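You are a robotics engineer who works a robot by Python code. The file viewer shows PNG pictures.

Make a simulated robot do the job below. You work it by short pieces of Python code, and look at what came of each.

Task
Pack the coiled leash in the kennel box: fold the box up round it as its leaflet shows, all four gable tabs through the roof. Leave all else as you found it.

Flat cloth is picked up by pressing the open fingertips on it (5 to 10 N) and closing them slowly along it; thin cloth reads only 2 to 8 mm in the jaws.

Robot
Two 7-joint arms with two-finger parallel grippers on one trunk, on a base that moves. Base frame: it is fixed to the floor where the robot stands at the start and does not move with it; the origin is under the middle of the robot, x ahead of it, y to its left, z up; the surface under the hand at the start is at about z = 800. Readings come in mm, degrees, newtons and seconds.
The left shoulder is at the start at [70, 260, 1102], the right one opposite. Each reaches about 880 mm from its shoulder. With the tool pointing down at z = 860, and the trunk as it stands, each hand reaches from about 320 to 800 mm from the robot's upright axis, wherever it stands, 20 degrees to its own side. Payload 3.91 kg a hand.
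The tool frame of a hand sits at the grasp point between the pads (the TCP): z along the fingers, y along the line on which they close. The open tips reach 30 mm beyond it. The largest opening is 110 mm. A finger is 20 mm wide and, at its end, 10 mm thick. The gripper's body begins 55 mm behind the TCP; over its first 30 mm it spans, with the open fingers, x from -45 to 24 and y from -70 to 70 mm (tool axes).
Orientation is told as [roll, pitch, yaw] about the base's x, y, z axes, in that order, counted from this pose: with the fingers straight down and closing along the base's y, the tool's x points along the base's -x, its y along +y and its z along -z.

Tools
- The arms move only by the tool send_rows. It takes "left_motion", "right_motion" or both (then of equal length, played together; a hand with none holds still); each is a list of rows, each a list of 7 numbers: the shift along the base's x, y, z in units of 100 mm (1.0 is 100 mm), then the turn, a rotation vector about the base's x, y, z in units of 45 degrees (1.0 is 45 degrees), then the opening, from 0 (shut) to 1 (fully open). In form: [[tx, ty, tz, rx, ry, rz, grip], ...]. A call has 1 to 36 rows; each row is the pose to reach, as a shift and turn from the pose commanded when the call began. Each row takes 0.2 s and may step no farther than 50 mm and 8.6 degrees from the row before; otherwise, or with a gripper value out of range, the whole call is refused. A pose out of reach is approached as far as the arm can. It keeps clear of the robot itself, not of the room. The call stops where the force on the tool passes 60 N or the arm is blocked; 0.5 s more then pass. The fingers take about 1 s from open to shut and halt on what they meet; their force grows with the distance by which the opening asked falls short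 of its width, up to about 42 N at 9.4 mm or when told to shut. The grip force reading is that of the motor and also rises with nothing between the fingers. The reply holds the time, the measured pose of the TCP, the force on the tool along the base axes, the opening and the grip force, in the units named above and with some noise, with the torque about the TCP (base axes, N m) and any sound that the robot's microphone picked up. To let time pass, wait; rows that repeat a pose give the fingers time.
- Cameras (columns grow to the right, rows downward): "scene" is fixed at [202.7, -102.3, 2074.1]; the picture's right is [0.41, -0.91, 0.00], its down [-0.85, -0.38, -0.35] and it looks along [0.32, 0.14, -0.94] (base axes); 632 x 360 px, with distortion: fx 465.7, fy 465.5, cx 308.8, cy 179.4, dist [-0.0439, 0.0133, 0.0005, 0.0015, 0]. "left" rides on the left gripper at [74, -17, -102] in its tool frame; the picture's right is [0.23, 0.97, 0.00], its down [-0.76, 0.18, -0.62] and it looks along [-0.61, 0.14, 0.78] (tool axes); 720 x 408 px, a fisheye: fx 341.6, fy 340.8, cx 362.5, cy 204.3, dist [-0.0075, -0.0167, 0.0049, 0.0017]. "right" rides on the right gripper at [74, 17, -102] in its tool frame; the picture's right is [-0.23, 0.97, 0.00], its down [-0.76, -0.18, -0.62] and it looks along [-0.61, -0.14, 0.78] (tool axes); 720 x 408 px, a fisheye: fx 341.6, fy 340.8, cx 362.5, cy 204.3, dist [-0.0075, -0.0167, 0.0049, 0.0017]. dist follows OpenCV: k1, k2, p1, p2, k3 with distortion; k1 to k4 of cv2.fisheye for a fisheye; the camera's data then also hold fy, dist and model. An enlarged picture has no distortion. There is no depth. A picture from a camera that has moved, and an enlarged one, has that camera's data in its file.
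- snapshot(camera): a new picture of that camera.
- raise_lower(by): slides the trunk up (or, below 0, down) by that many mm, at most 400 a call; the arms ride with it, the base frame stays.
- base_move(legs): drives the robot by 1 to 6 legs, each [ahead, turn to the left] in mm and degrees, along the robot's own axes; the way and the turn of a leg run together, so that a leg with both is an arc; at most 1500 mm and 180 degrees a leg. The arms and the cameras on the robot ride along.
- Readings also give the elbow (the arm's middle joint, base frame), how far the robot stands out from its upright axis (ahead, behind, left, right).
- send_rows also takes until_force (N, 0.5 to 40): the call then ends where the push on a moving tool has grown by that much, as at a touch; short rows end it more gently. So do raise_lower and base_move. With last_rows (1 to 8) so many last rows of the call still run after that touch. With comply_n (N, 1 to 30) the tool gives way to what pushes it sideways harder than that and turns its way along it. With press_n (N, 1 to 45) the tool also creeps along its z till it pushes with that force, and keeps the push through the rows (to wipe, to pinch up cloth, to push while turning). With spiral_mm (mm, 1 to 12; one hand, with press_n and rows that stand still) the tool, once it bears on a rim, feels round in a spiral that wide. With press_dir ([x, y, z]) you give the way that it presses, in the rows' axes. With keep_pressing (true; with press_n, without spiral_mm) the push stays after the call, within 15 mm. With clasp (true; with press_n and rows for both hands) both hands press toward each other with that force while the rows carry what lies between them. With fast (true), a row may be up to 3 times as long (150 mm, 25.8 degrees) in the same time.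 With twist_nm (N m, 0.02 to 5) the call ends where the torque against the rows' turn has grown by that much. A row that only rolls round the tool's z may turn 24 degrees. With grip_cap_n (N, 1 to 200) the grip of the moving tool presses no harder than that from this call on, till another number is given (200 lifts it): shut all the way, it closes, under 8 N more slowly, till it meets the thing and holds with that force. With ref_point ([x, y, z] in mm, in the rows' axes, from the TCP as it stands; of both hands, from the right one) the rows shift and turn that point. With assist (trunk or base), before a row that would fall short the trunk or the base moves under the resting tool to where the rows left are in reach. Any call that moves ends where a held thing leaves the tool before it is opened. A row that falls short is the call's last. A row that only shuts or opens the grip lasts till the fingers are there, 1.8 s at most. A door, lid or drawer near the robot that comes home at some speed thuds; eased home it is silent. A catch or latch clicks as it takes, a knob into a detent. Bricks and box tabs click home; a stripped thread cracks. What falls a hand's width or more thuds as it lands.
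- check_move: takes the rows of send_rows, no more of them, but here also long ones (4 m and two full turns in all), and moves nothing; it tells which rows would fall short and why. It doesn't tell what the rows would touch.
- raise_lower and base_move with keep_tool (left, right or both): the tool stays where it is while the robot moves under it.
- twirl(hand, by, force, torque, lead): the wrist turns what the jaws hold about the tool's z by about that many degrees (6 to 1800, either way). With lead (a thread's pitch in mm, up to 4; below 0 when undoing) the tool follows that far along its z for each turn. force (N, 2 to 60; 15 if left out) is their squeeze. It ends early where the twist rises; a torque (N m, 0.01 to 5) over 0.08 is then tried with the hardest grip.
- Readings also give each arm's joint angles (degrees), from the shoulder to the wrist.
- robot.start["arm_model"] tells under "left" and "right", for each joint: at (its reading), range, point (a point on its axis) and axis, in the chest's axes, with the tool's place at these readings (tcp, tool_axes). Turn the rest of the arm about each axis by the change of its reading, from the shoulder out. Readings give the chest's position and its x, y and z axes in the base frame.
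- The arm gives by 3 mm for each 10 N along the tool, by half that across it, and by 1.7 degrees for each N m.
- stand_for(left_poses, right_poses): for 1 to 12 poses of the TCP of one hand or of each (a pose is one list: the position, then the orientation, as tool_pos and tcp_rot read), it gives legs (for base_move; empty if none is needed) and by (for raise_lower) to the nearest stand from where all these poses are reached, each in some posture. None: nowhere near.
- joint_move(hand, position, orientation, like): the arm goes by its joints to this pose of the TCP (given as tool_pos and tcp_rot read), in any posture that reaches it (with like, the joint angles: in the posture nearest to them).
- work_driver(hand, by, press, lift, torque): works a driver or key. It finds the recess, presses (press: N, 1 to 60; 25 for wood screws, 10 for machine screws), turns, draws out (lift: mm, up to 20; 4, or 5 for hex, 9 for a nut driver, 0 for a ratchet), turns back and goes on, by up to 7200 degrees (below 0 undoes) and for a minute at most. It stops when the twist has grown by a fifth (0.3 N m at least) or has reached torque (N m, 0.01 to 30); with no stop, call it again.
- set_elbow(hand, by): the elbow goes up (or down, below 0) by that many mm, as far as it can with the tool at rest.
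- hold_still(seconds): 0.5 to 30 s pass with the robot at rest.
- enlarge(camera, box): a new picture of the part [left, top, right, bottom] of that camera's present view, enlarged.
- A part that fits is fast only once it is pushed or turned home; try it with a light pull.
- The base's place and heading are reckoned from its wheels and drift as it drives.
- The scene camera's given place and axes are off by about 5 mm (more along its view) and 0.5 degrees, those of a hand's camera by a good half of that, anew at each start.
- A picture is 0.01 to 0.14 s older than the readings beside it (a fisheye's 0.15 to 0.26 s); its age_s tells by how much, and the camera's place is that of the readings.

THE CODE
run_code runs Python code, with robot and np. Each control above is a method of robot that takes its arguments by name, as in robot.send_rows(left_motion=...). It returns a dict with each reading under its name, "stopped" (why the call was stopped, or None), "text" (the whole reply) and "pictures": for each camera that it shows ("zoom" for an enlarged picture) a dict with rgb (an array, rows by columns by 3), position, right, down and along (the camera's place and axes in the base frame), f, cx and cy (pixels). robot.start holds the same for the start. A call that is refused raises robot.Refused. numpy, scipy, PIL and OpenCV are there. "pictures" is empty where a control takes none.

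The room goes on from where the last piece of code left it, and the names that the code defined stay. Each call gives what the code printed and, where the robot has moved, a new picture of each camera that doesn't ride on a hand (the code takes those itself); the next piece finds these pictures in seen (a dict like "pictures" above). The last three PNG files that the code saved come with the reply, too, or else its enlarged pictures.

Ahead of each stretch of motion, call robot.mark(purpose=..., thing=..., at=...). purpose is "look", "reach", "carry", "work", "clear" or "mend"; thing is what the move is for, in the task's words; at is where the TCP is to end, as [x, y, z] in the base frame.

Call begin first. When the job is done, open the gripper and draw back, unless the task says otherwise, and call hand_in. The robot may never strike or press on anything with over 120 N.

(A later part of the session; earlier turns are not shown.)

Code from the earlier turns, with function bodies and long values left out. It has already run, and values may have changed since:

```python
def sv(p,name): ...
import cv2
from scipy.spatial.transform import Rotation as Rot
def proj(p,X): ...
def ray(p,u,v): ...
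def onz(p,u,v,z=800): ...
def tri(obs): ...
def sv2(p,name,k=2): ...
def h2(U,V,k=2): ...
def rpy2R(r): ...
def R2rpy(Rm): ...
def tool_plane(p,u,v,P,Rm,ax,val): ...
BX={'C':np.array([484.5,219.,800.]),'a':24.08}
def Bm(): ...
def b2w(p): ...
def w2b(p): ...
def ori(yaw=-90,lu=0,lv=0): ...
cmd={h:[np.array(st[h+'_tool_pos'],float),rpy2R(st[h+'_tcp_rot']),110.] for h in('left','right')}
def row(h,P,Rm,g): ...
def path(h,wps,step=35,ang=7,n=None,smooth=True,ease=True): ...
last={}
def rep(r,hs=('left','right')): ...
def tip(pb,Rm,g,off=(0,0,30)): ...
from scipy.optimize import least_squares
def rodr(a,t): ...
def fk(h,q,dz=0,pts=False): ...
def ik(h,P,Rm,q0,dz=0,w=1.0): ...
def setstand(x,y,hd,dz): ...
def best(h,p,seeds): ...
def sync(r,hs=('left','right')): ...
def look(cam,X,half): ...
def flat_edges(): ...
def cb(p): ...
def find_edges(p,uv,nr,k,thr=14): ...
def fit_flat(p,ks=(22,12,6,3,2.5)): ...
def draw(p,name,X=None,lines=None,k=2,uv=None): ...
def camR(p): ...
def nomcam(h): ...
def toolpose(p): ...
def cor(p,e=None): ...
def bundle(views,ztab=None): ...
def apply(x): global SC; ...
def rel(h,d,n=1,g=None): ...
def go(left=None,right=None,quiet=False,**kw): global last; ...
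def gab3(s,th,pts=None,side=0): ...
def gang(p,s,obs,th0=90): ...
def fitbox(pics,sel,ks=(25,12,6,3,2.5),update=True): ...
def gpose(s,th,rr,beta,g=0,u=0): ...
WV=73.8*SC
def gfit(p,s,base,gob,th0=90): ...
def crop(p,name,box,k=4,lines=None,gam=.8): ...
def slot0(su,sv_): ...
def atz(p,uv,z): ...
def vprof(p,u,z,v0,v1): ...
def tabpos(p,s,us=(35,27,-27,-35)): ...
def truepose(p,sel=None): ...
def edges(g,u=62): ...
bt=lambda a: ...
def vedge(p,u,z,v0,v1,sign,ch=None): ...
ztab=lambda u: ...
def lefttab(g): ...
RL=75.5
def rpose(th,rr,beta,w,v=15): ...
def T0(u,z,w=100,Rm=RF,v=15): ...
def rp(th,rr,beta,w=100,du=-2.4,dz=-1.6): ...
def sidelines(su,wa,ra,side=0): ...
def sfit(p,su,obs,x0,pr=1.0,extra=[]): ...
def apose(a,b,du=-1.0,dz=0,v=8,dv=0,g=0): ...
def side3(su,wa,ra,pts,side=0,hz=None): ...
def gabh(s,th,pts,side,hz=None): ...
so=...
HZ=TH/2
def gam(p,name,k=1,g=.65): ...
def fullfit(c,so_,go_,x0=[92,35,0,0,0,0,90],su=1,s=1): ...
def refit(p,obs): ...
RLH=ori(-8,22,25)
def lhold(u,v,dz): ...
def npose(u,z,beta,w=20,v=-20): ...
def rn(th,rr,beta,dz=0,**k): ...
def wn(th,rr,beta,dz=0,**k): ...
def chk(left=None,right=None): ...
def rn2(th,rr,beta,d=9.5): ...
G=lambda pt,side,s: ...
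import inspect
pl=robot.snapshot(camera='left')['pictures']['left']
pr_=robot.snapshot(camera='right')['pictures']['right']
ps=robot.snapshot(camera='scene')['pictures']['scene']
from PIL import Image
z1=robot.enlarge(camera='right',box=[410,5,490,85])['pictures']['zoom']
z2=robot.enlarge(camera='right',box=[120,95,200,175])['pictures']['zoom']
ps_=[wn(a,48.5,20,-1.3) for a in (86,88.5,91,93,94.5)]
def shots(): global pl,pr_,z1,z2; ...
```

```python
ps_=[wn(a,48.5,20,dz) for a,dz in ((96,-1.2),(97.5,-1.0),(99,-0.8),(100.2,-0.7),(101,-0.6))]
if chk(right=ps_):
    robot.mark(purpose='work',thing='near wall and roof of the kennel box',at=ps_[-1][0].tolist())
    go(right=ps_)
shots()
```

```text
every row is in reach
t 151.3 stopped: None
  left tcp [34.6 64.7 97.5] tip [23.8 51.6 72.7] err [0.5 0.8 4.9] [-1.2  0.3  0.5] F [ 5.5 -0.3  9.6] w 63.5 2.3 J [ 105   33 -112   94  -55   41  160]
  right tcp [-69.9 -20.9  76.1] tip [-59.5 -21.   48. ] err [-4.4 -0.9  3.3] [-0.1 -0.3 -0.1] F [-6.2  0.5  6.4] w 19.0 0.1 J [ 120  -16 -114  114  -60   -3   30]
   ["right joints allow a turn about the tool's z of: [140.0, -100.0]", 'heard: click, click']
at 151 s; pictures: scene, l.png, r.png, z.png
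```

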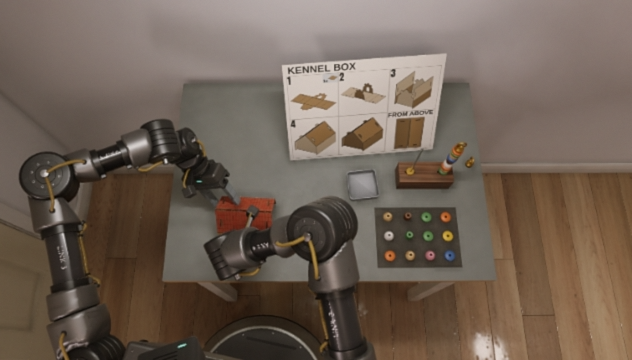

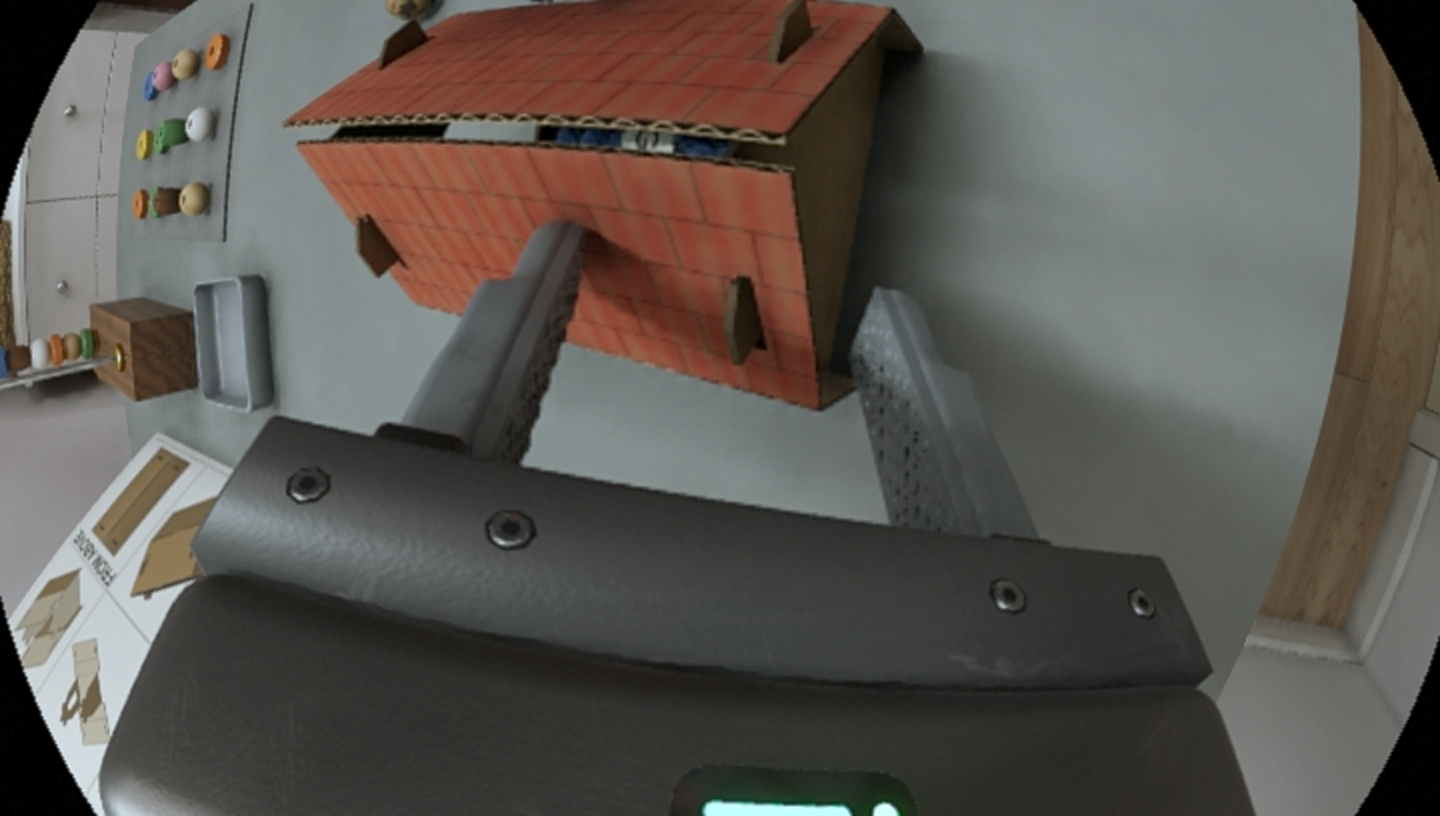

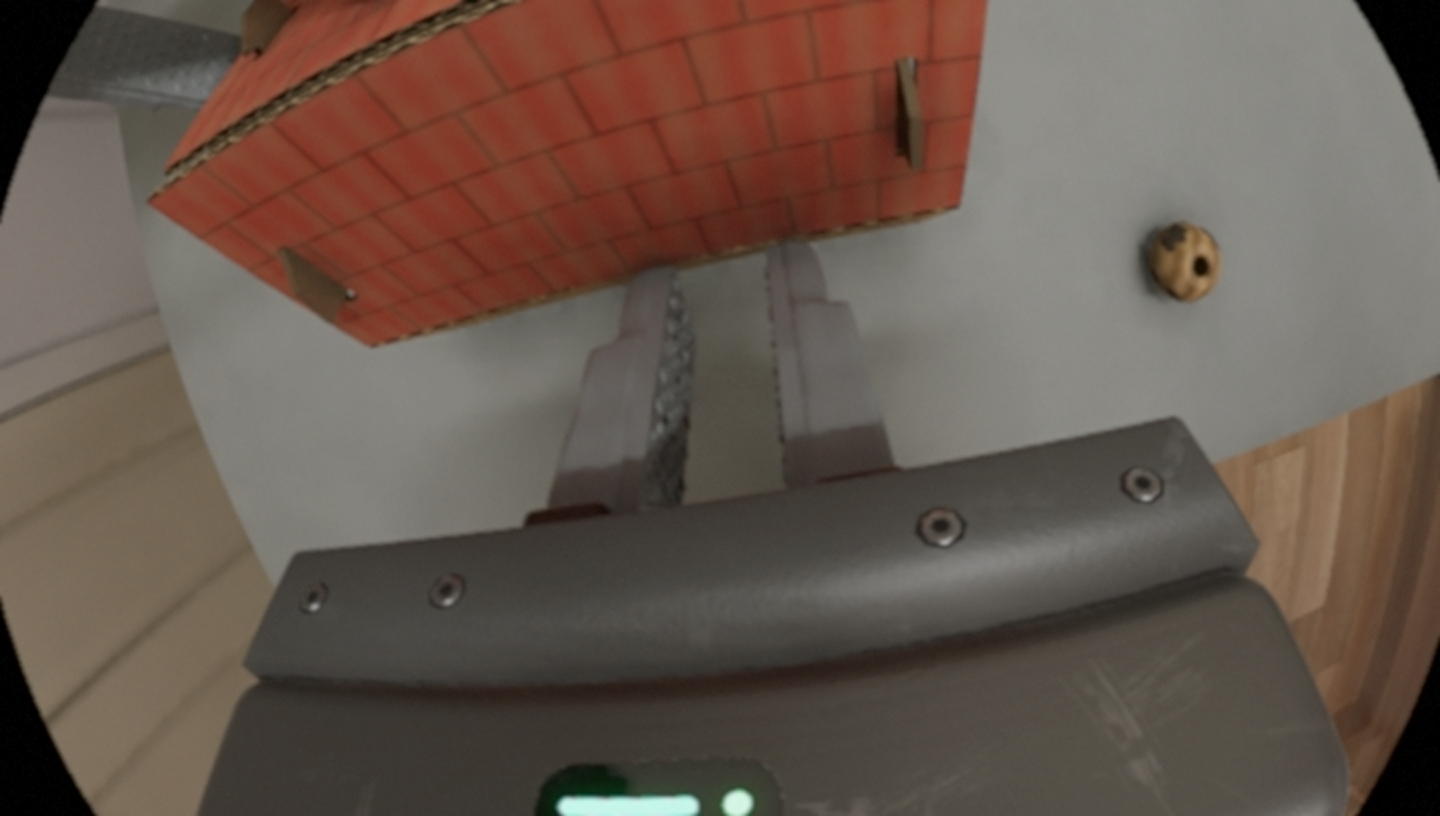

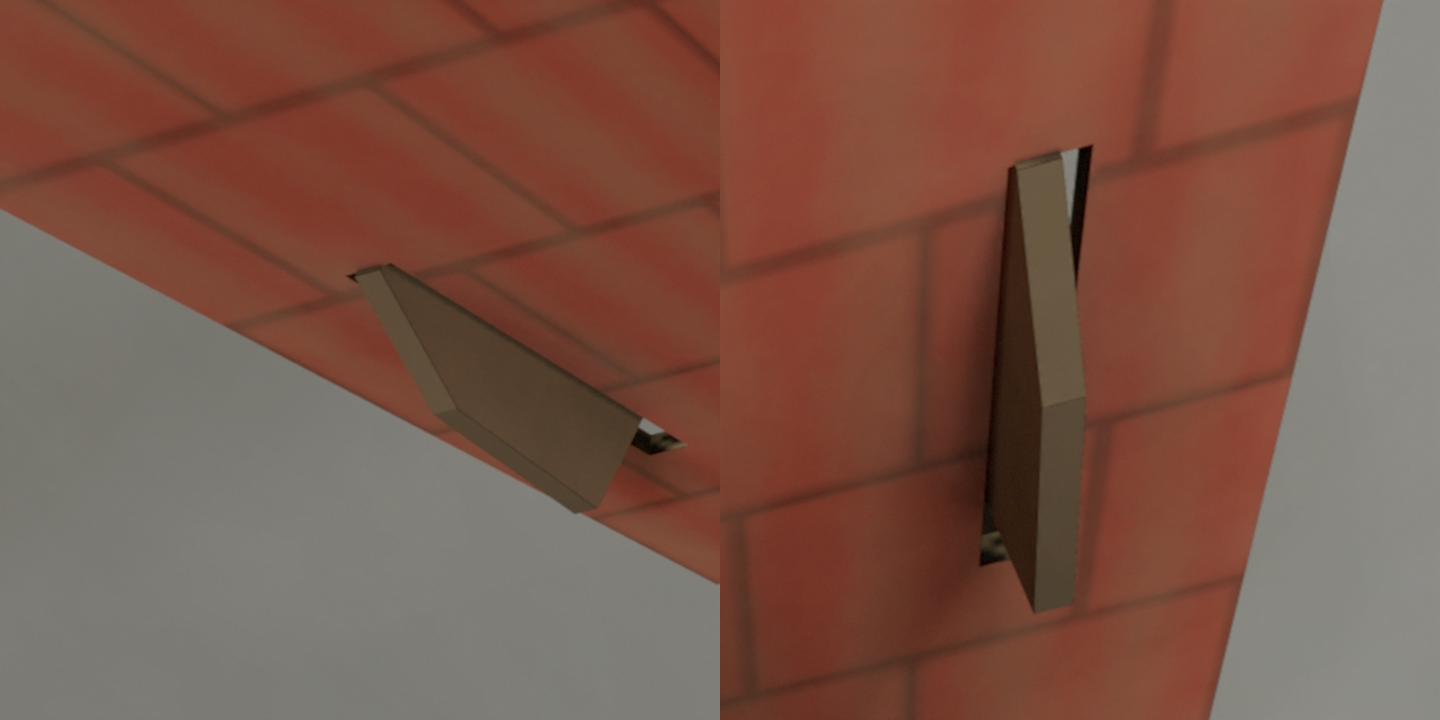

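```python
zl=look('left',b2w([-5,62,98]),50)
zr=look('left',b2w([-5,-62,98]),50)
gam(zl,'/tmp/zl.png',1.5);gam(zr,'/tmp/zr.png',1.5)
print(zl['rgb'].shape,zr['rgb'].shape,zl.get('age_s'))
zt=robot.enlarge(camera='left',box=[370,0,430,45])['pictures']['zoom'];gam(zt,'/tmp/zt.png',1.5)
```

```text
(720, 720, 3) (720, 720, 3) 0.204
at 151 s; pictures: zl.png, zr.png, zt.png
```

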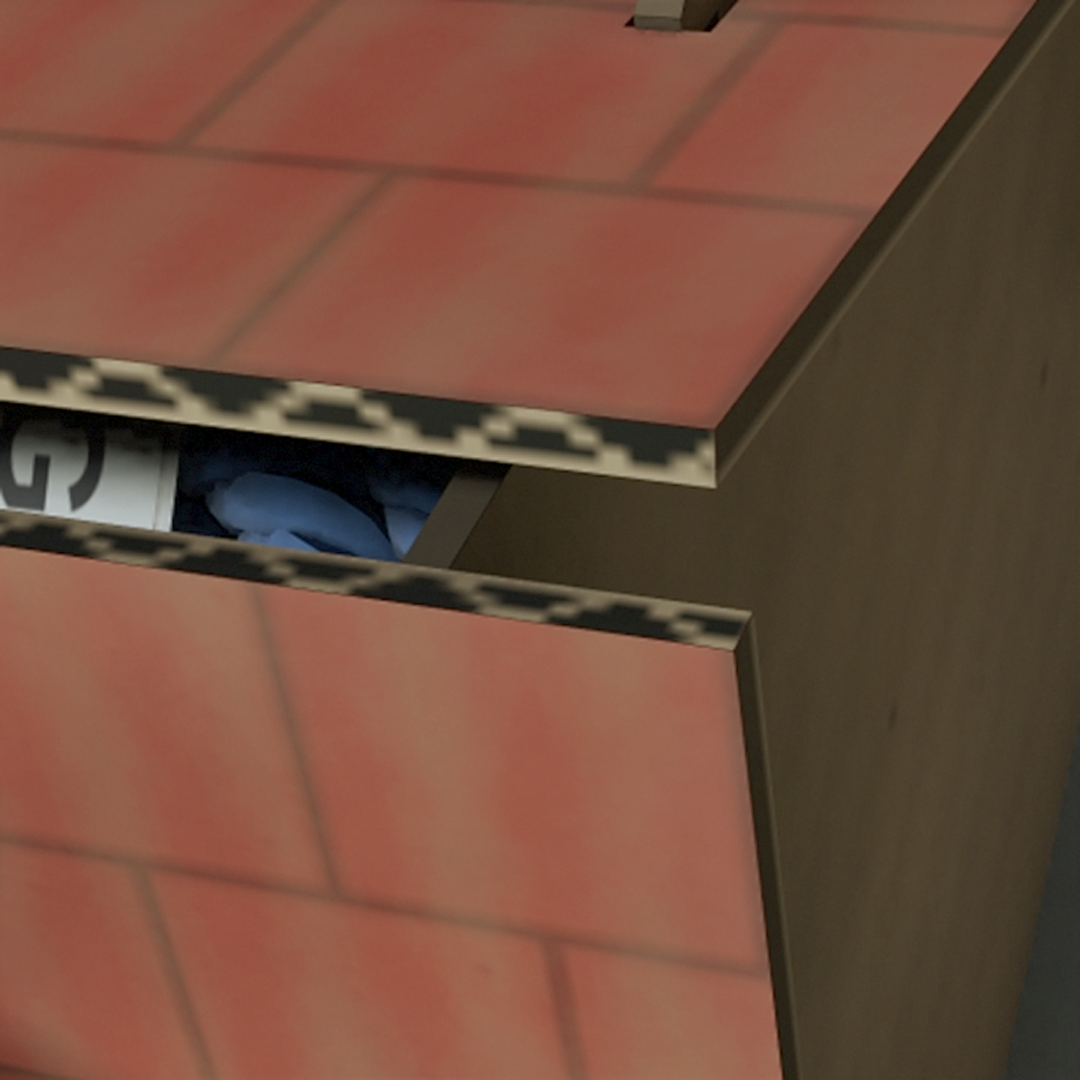

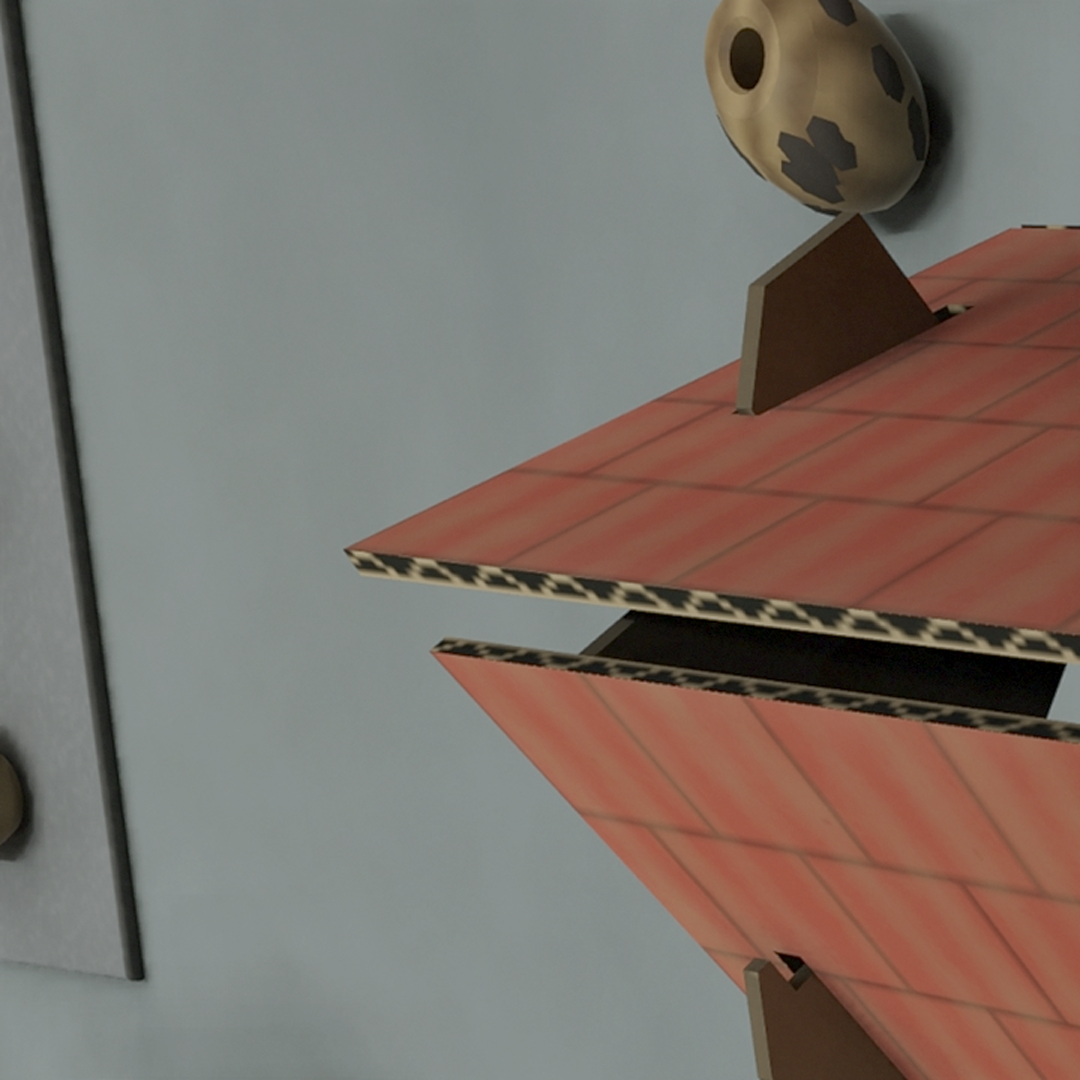

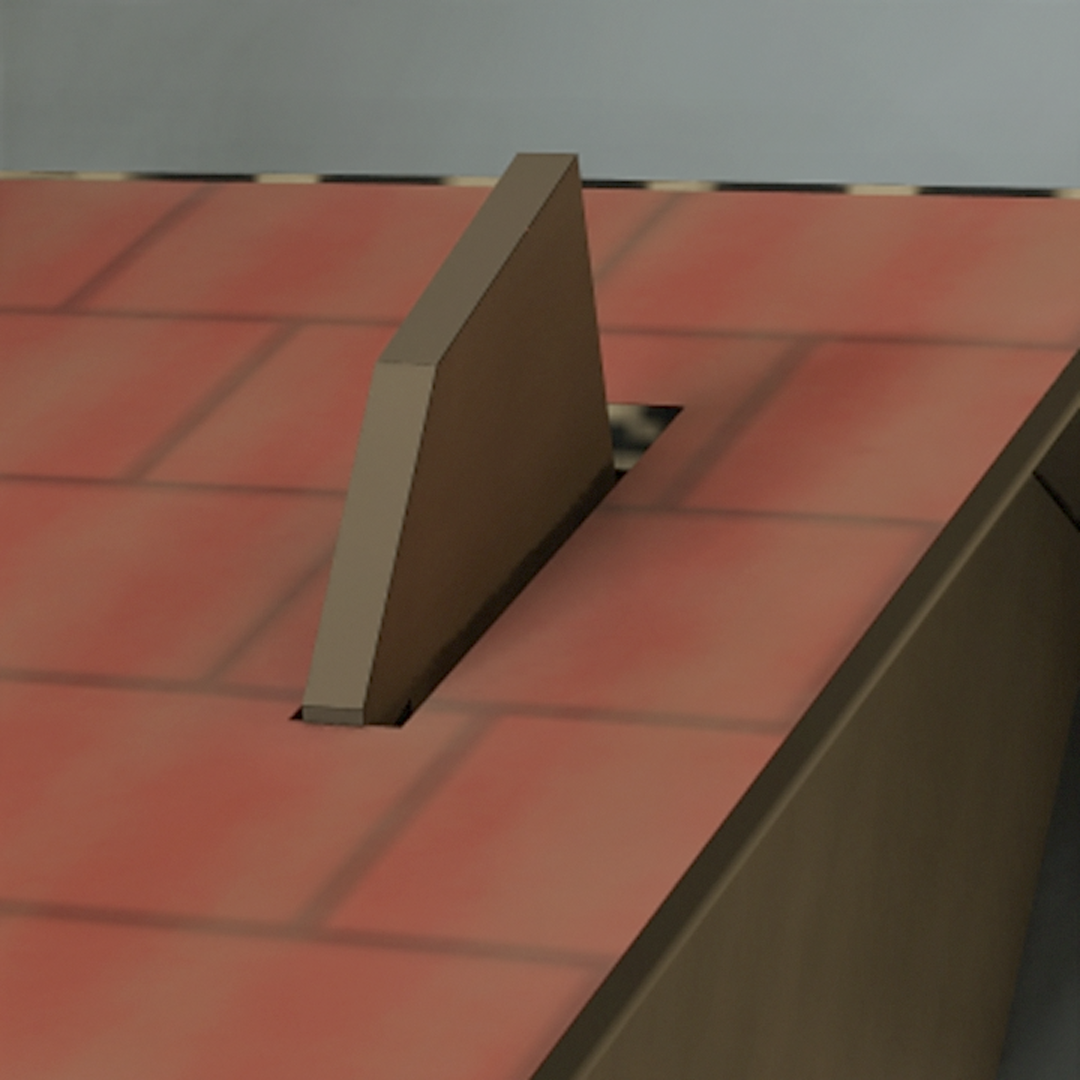

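```python
r=robot.hold_still(seconds=0.5);rep(r);last=r
zl=look('left',b2w([-5,62,98]),50)
zr=look('left',b2w([-5,-62,98]),50)
zt=robot.enlarge(camera='left',box=[370,0,430,45])['pictures']['zoom']
zf=look('left',b2w([28,60,86]),35)
def quad(zs,name,s=700):
    a=[cv2.resize((255*(np.asarray(z['rgb'])/255)**.65).astype('uint8'),(s,s),interpolation=cv2.INTER_CUBIC) for z in zs]
    Image.fromarray(np.hstack(a)).save(name)
quad([zr,zl],'/tmp/a.png',720);quad([zt,zf],'/tmp/b.png',720)
```

```text
t 151.8 stopped: None
  left tcp [34.6 64.7 97.5] tip [23.8 51.7 72.7] err [0.5 0.8 4.9] [-1.1  0.3  0.6] F [5.1 0.9 9.8] w 63.4 2.3 J [ 105   33 -112   94  -55   41  160]
  right tcp [-69.8 -21.   76.1] tip [-59.5 -21.   47.9] err [-4.4 -1.   3.3] [-0.1 -0.2  0. ] F [-6.5 -0.6  6.8] w 18.9 0.1 J [ 120  -16 -114  113  -60   -3   30]
at 152 s; pictures: scene, a.png, b.png
```

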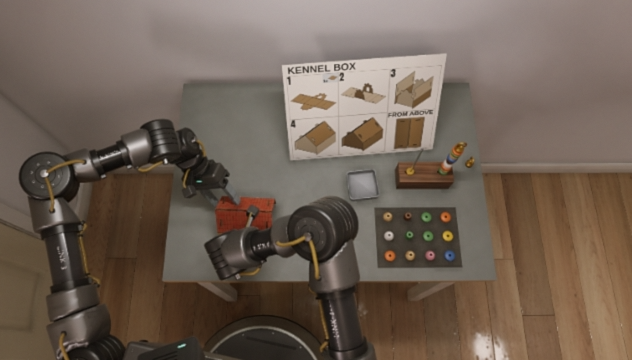

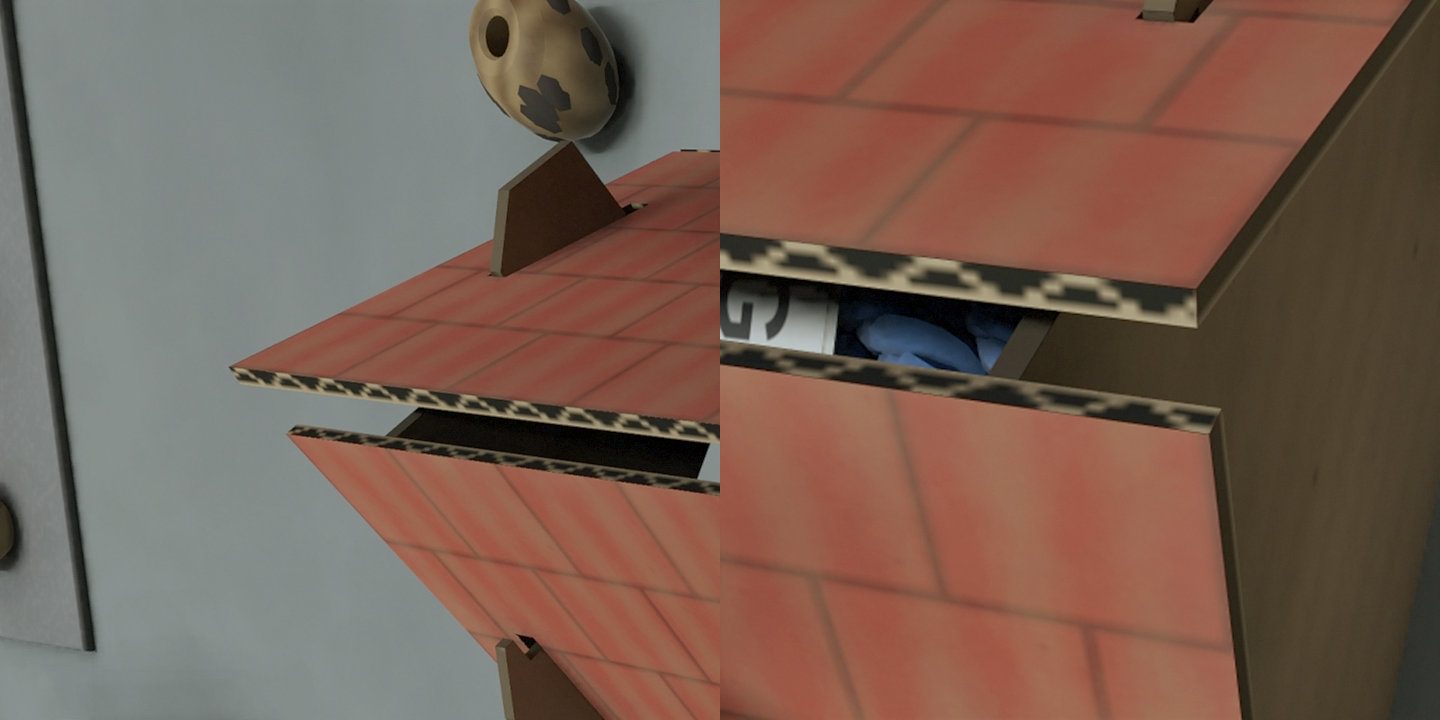

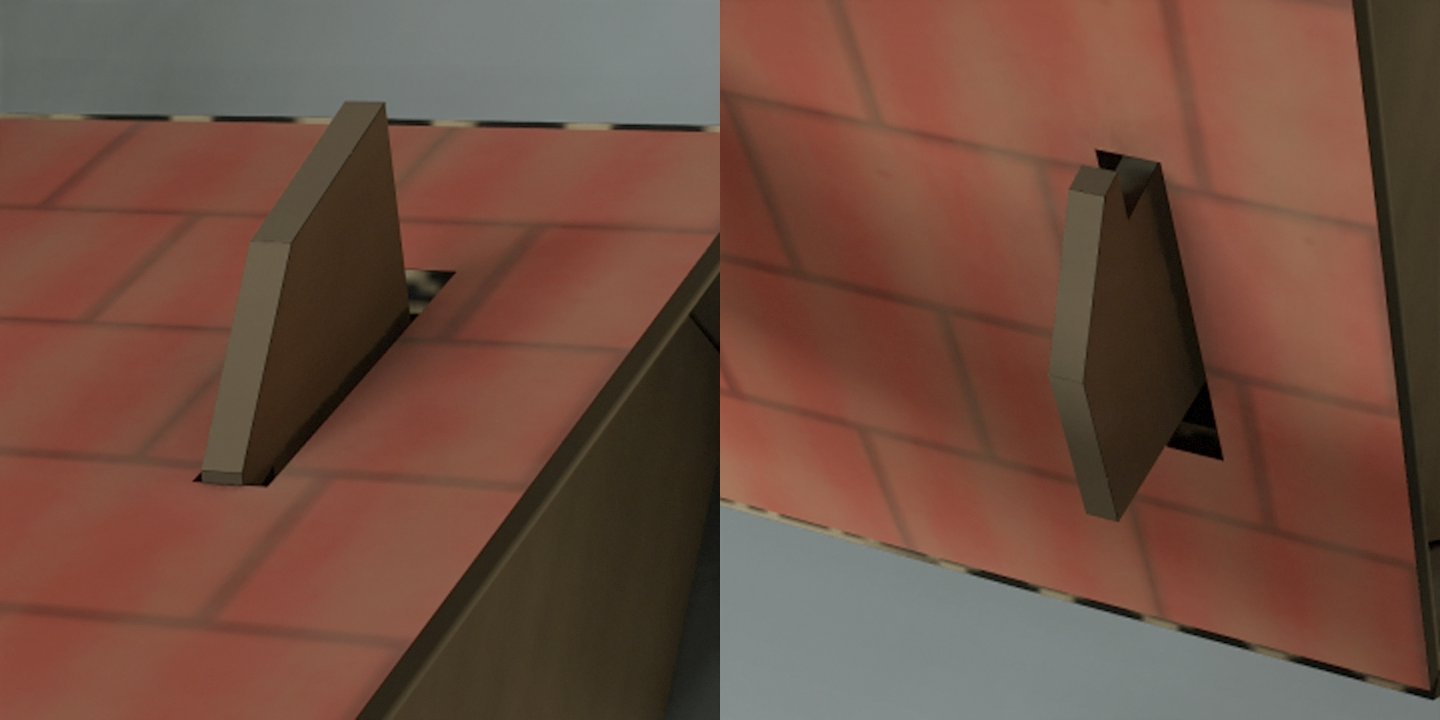

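```python
ps_=rel('right',[2.2,0,0],3)
if chk(right=ps_):
    robot.mark(purpose='work',thing='near wall and roof of the kennel box',at=ps_[-1][0].tolist())
    go(right=ps_)
def shots2():
    global zl,zr,zt,zf
    zl=look('left',b2w([-5,62,98]),50)
    zr=look('left',b2w([-5,-62,98]),50)
    zt=robot.enlarge(camera='left',box=[370,0,430,45])['pictures']['zoom']
    zf=look('left',b2w([28,60,86]),35)
    quad([zr,zl],'/tmp/a.png',720);quad([zt,zf],'/tmp/b.png',720)
shots2()
```

```text
every row is in reach
t 152.5 stopped: None
  left tcp [34.7 64.8 97.6] tip [24.  51.7 72.8] err [0.6 0.9 5. ] [-1.1  0.3  0.6] F [ 6.8  1.3 10.5] w 63.3 1.5 J [ 105   33 -112   94  -55   41  160]
  right tcp [-69.3 -20.8  76.3] tip [-59.1 -20.9  48.1] err [-6.1 -0.8  3.5] [-0.1 -0.   0. ] F [-11.4  -2.9   7.1] w 18.5 0.0 J [ 120  -16 -114  113  -60   -3   29]
   ["right joints allow a turn about the tool's z of: [140.0, -100.0]"]
at 152 s; pictures: scene, a.png, b.png
```

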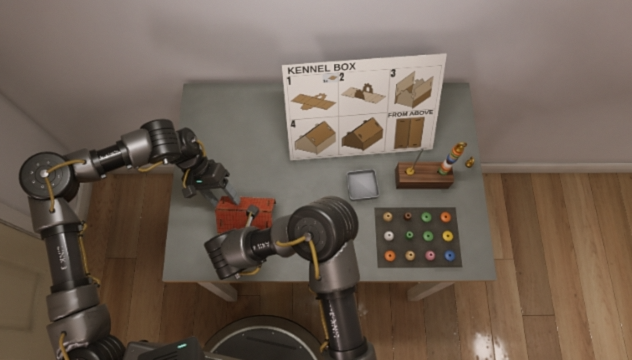

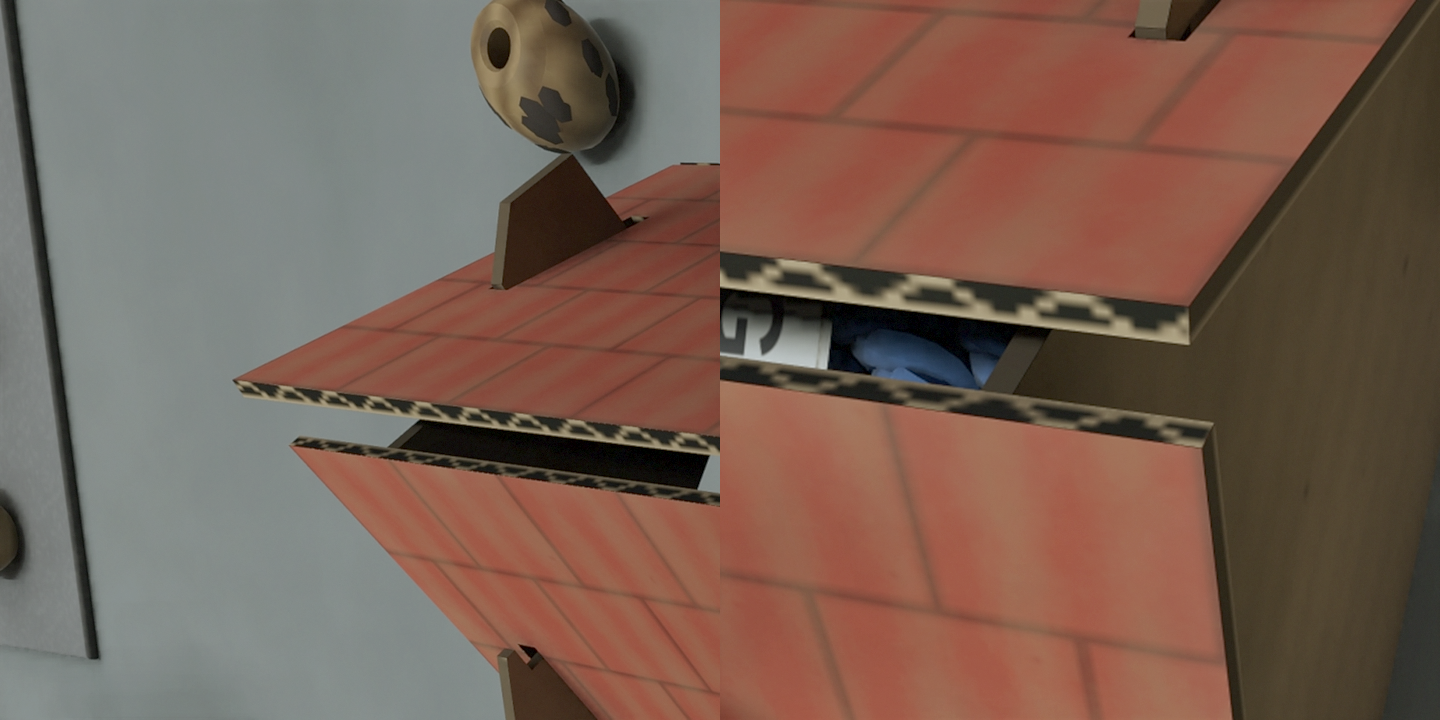

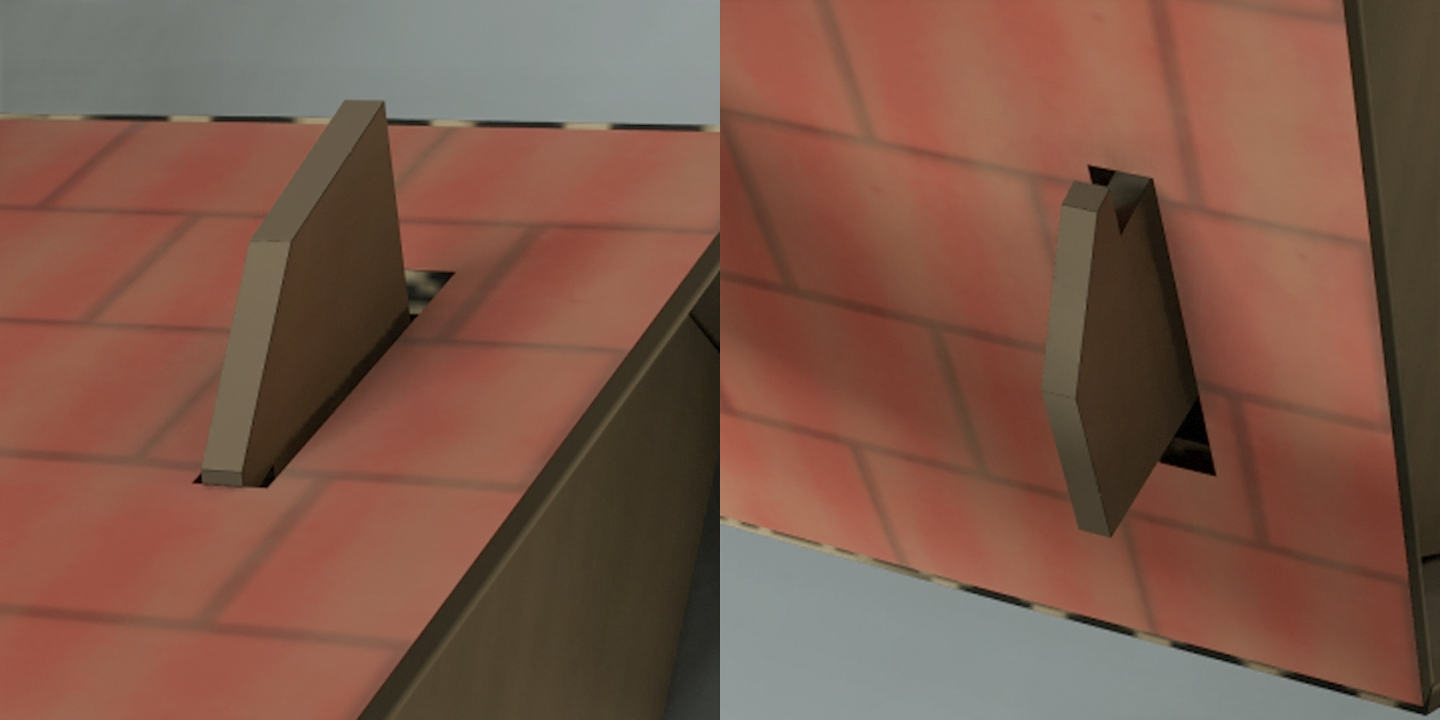

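```python
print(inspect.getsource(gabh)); print('HZ',HZ)
obs=[(zr,-1,(1,RL,-WV),-1,(232,380)),(zr,-1,(1,RL,-WV),1,(241,396)),(zr,-1,(1,0,-WV),-1,(673,164)),
     (zr,1,(1,RL,-WV),-1,(289,446)),(zr,1,(1,RL,-WV),1,(296,436)),
     (zl,-1,(1,RL,WV),-1,(469,305)),(zl,-1,(1,RL,WV),1,(469,344)),(zl,1,(1,RL,WV),-1,(482,448)),(zl,1,(1,RL,WV),1,(493,423)),
     (zt,-1,(1,46.7,58.2),-1,(192,483)),(zt,-1,(1,46.7,61.7),-1,(268,488)),(zt,-1,(1,21.1,61.7),-1,(455,272)),
     (zf,1,(1,46.7,58.2),-1,(367,165)),(zf,1,(1,46.7,61.7),-1,(433,178)),(zf,1,(1,21.1,61.7),-1,(496,475)),(zf,1,(1,0,WV),-1,(703,706))]
tabs=[(zt,(-40.3,60.9,82),(385,101)),(zt,(-31.5,60.9,91),(291,240)),(zt,(-22.8,60.9,92),(243,471)),
      (zf,(40.3,60.9,82),(391,537)),(zf,(31.5,60.9,91),(356,399)),(zf,(22.8,60.9,92),(377,211)),(zf,(21.2,60.9,90.6),(389,187)),
      (zr,(-40.3,-59.1,82),(571,153)),(zr,(-31.5,-59.1,91),(511,203)),(zr,(-22.8,-59.1,92),(503,286))]
def f(x):
    Rr=Rot.from_rotvec(np.radians(x[7:10])).as_matrix();c=np.array([0,0,90.])
    T=lambda X:b2w(Rr@(np.array(X)-c)+c+x[4:7])
    r=[proj(cor(p),T(side3(su,*(x[0:2] if su<0 else x[2:4]),[pt],sd)[0]))-uv for p,su,pt,sd,uv in obs]
    r+=[proj(cor(p),T(np.array(X)+[0,x[10] if X[1]>0 else x[11],0]))-uv for p,X,uv in tabs]
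    return np.r_[np.ravel(r)/3,x[4:7]/2,x[7:10]/1,x[10:]/1]
so=least_squares(f,[96,32,94,40]+[0]*8);print(so.x.round(2));print((so.fun[:-8]*3).round(0).reshape(-1,2).tolist())
```

```text
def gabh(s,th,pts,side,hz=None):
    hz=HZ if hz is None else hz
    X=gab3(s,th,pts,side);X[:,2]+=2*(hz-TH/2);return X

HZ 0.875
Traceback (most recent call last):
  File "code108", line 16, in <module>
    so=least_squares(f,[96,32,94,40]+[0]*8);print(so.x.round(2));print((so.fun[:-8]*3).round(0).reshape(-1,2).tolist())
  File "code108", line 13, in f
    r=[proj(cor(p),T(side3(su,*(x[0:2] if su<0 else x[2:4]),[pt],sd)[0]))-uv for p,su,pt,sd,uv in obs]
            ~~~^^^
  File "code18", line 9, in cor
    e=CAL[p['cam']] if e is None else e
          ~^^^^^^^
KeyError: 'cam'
at 152 s; pictures: none, as the robot has not moved
```

```python
zt['cam']='left';zt['base']=zl['base']
so=least_squares(f,[96,32,94,40]+[0]*8);print(so.x.round(2));print((so.fun[:-8]*3).round(0).reshape(-1,2).tolist())
x=so.x
for su,a in((-1,x[:2]),(1,x[2:4])):
    print(su,'b',a.sum().round(1),'eave in/out',side3(su,*a,[(1,0,0)],1).round(1),side3(su,*a,[(1,0,0)],-1).round(1),'slot end',side3(su,*a,[(1,46.7,0)],-1).round(1),'ridge',side3(su,*a,[(1,RL,0)],1).round(1),side3(su,*a,[(1,RL,0)],-1).round(1))
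```

```text
[95.95 30.24 92.35 40.89  0.83  1.52  0.    0.24 -0.09  1.1  -0.69 -0.82]
[[-3.0, -0.0], [-1.0, -0.0], [3.0, -1.0], [-3.0, -2.0], [-0.0, -1.0], [-2.0, 3.0], [-0.0, -0.0], [-1.0, -1.0], [0.0, 0.0], [-0.0, -1.0], [-2.0, -0.0], [1.0, -1.0], [0.0, 0.0], [-1.0, 0.0], [1.0, 0.0], [5.0, 3.0], [0.0, 3.0], [-3.0, 8.0], [1.0, -8.0], [2.0, -3.0], [-1.0, -8.0], [-0.0, 8.0], [4.0, -2.0], [4.0, 2.0], [-2.0, 2.0], [-0.0, -5.0]]
-1 b 126.2 eave in/out [[-47.9   0.   54. ]] [[-49.3   0.   55. ]] slot end [[-21.7   0.   92.7]] ridge [[ -3.3   0.  114.9]] [[ -4.7   0.  115.9]]
1 b 133.2 eave in/out [[51.4  0.  54.1]] [[52.6  0.  55.3]] slot end [[20.6  0.  89.3]] ridge [[ -0.4   0.  109.1]] [[  0.9   0.  110.3]]
at 152 s; pictures: none, as the robot has not moved
```

```python
ps_=rel('right',[-3.8,0,0],3)
if chk(right=ps_):
    robot.mark(purpose='work',thing='near wall and roof of the kennel box',at=ps_[-1][0].tolist())
    go(right=ps_)
shots2()
```

```text
every row is in reach
t 153.3 stopped: None
  left tcp [34.9 64.8 97.5] tip [24.  51.8 72.7] err [0.7 1.  4.9] [-1.   0.4  0.5] F [ 4.6  2.3 11.4] w 63.4 2.4 J [ 105   33 -112   94  -55   41  160]
  right tcp [-69.3 -20.8  76.2] tip [-58.9 -20.9  48.1] err [-2.3 -0.8  3.4] [-0.2 -0.4 -0. ] F [-2.2 -1.2  4.3] w 18.6 0.0 J [ 120  -16 -114  113  -60   -3   30]
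   ["right joints allow a turn about the tool's z of: [140.0, -100.0]"]
at 153 s; pictures: scene, a.png, b.png
```

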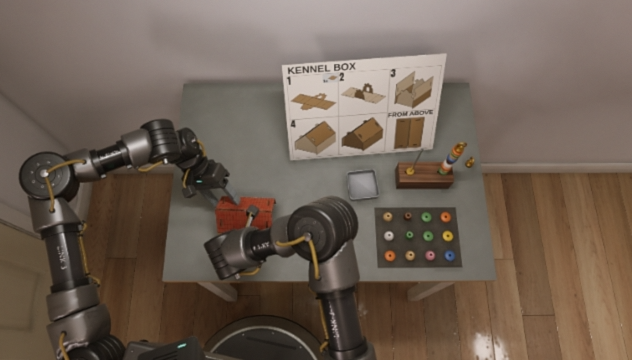

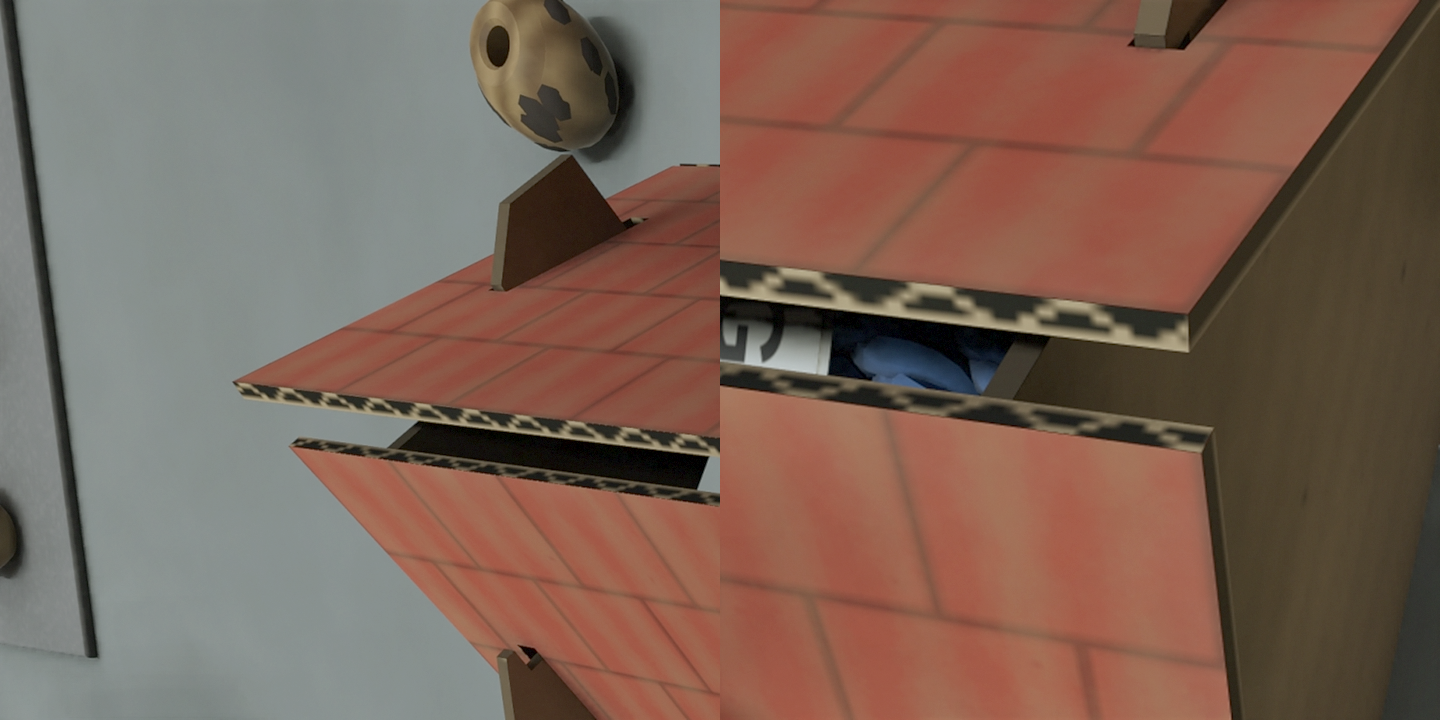

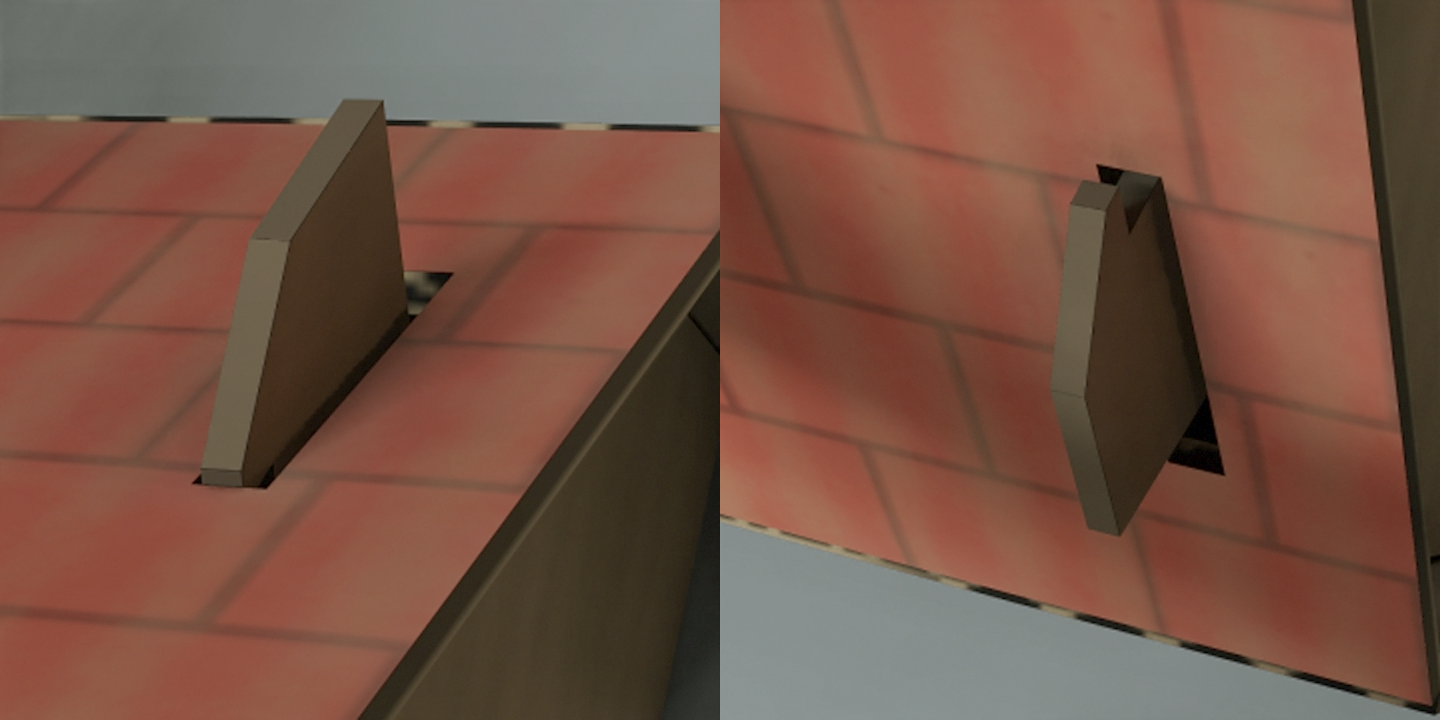

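```python
def lnear(u,z,v=21,Rm=None): return tip([u,v,z],RLH if Rm is None else Rm,64,off=(-10,-32,30))
print(w2b(cmd['left'][0]+cmd['left'][1]@np.array([-10,-32,30])).round(1))
RLN=ori(-8,18,25)
ps_=path('left',[lnear(33,100,20.5),lnear(23,120,20.7,ori(-8,21,25)),lnear(-2,126,21,ori(-8,19,25)),lnear(-17,118,21,RLN),lnear(-15.5,108,21,RLN)],n=9)
for p in ps_: print([w2b(p[0]+p[1]@np.array(o)).round(1).tolist() for o in((-10,-32,30),(10,-32,30),(-10,32,30),(10,32,30))])
if chk(left=ps_):
    robot.mark(purpose='reach',thing='near roof of the kennel box',at=ps_[-1][0].tolist())
    go(left=ps_)
    shots()
```

```text
[31.3 21.  79.1]
[[32.6, 20.6, 87.4], [14.0, 24.6, 93.5], [35.3, 77.4, 58.1], [16.6, 81.4, 64.1]]
[[33.0, 20.5, 97.3], [14.4, 24.5, 103.3], [35.7, 77.3, 67.9], [17.0, 81.3, 73.9]]
[[30.9, 20.5, 109.0], [12.3, 24.6, 114.9], [33.9, 77.4, 79.6], [15.2, 81.4, 85.5]]
[[23.7, 20.7, 119.5], [5.0, 24.7, 125.2], [27.1, 77.5, 90.2], [8.4, 81.6, 96.0]]
[[13.1, 20.8, 123.8], [-5.7, 24.8, 129.3], [16.8, 77.7, 94.6], [-2.1, 81.7, 100.1]]
[[0.0, 21.0, 126.0], [-18.9, 24.9, 131.1], [3.9, 77.8, 96.8], [-15.0, 81.8, 102.0]]
[[-12.3, 21.0, 123.0], [-31.3, 24.9, 127.9], [-8.2, 77.9, 94.0], [-27.2, 81.8, 98.9]]
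[[-17.0, 21.0, 116.5], [-36.0, 24.8, 121.2], [-12.7, 77.9, 87.5], [-31.8, 81.7, 92.2]]
[[-15.5, 21.0, 108.0], [-34.5, 24.8, 112.8], [-11.3, 77.9, 79.0], [-30.3, 81.7, 83.8]]
every row is in reach
t 155.8 stopped: None
  left tcp [-13.8  64.5 121.8] tip [-22.9  52.1  96. ] err [0.1 0.6 0.1] [0.2 0.2 0. ] F [ 0.3 -0.   0.1] w 62.7 0.0 J [ 108   37 -107  110  -55   32  170]
  right tcp [-68.2 -19.8  75.2] tip [-57.7 -19.9  47.1] err [-1.2  0.2  2.4] [-0.1 -0.5 -0.2] F [-1.8 -0.4  5.8] w 18.6 0.0 J [ 120  -16 -114  113  -60   -3   30]
   ["left joints allow a turn about the tool's z of: [350.0, 0.0]"]
at 156 s; pictures: scene, l.png, r.png, z.png
```

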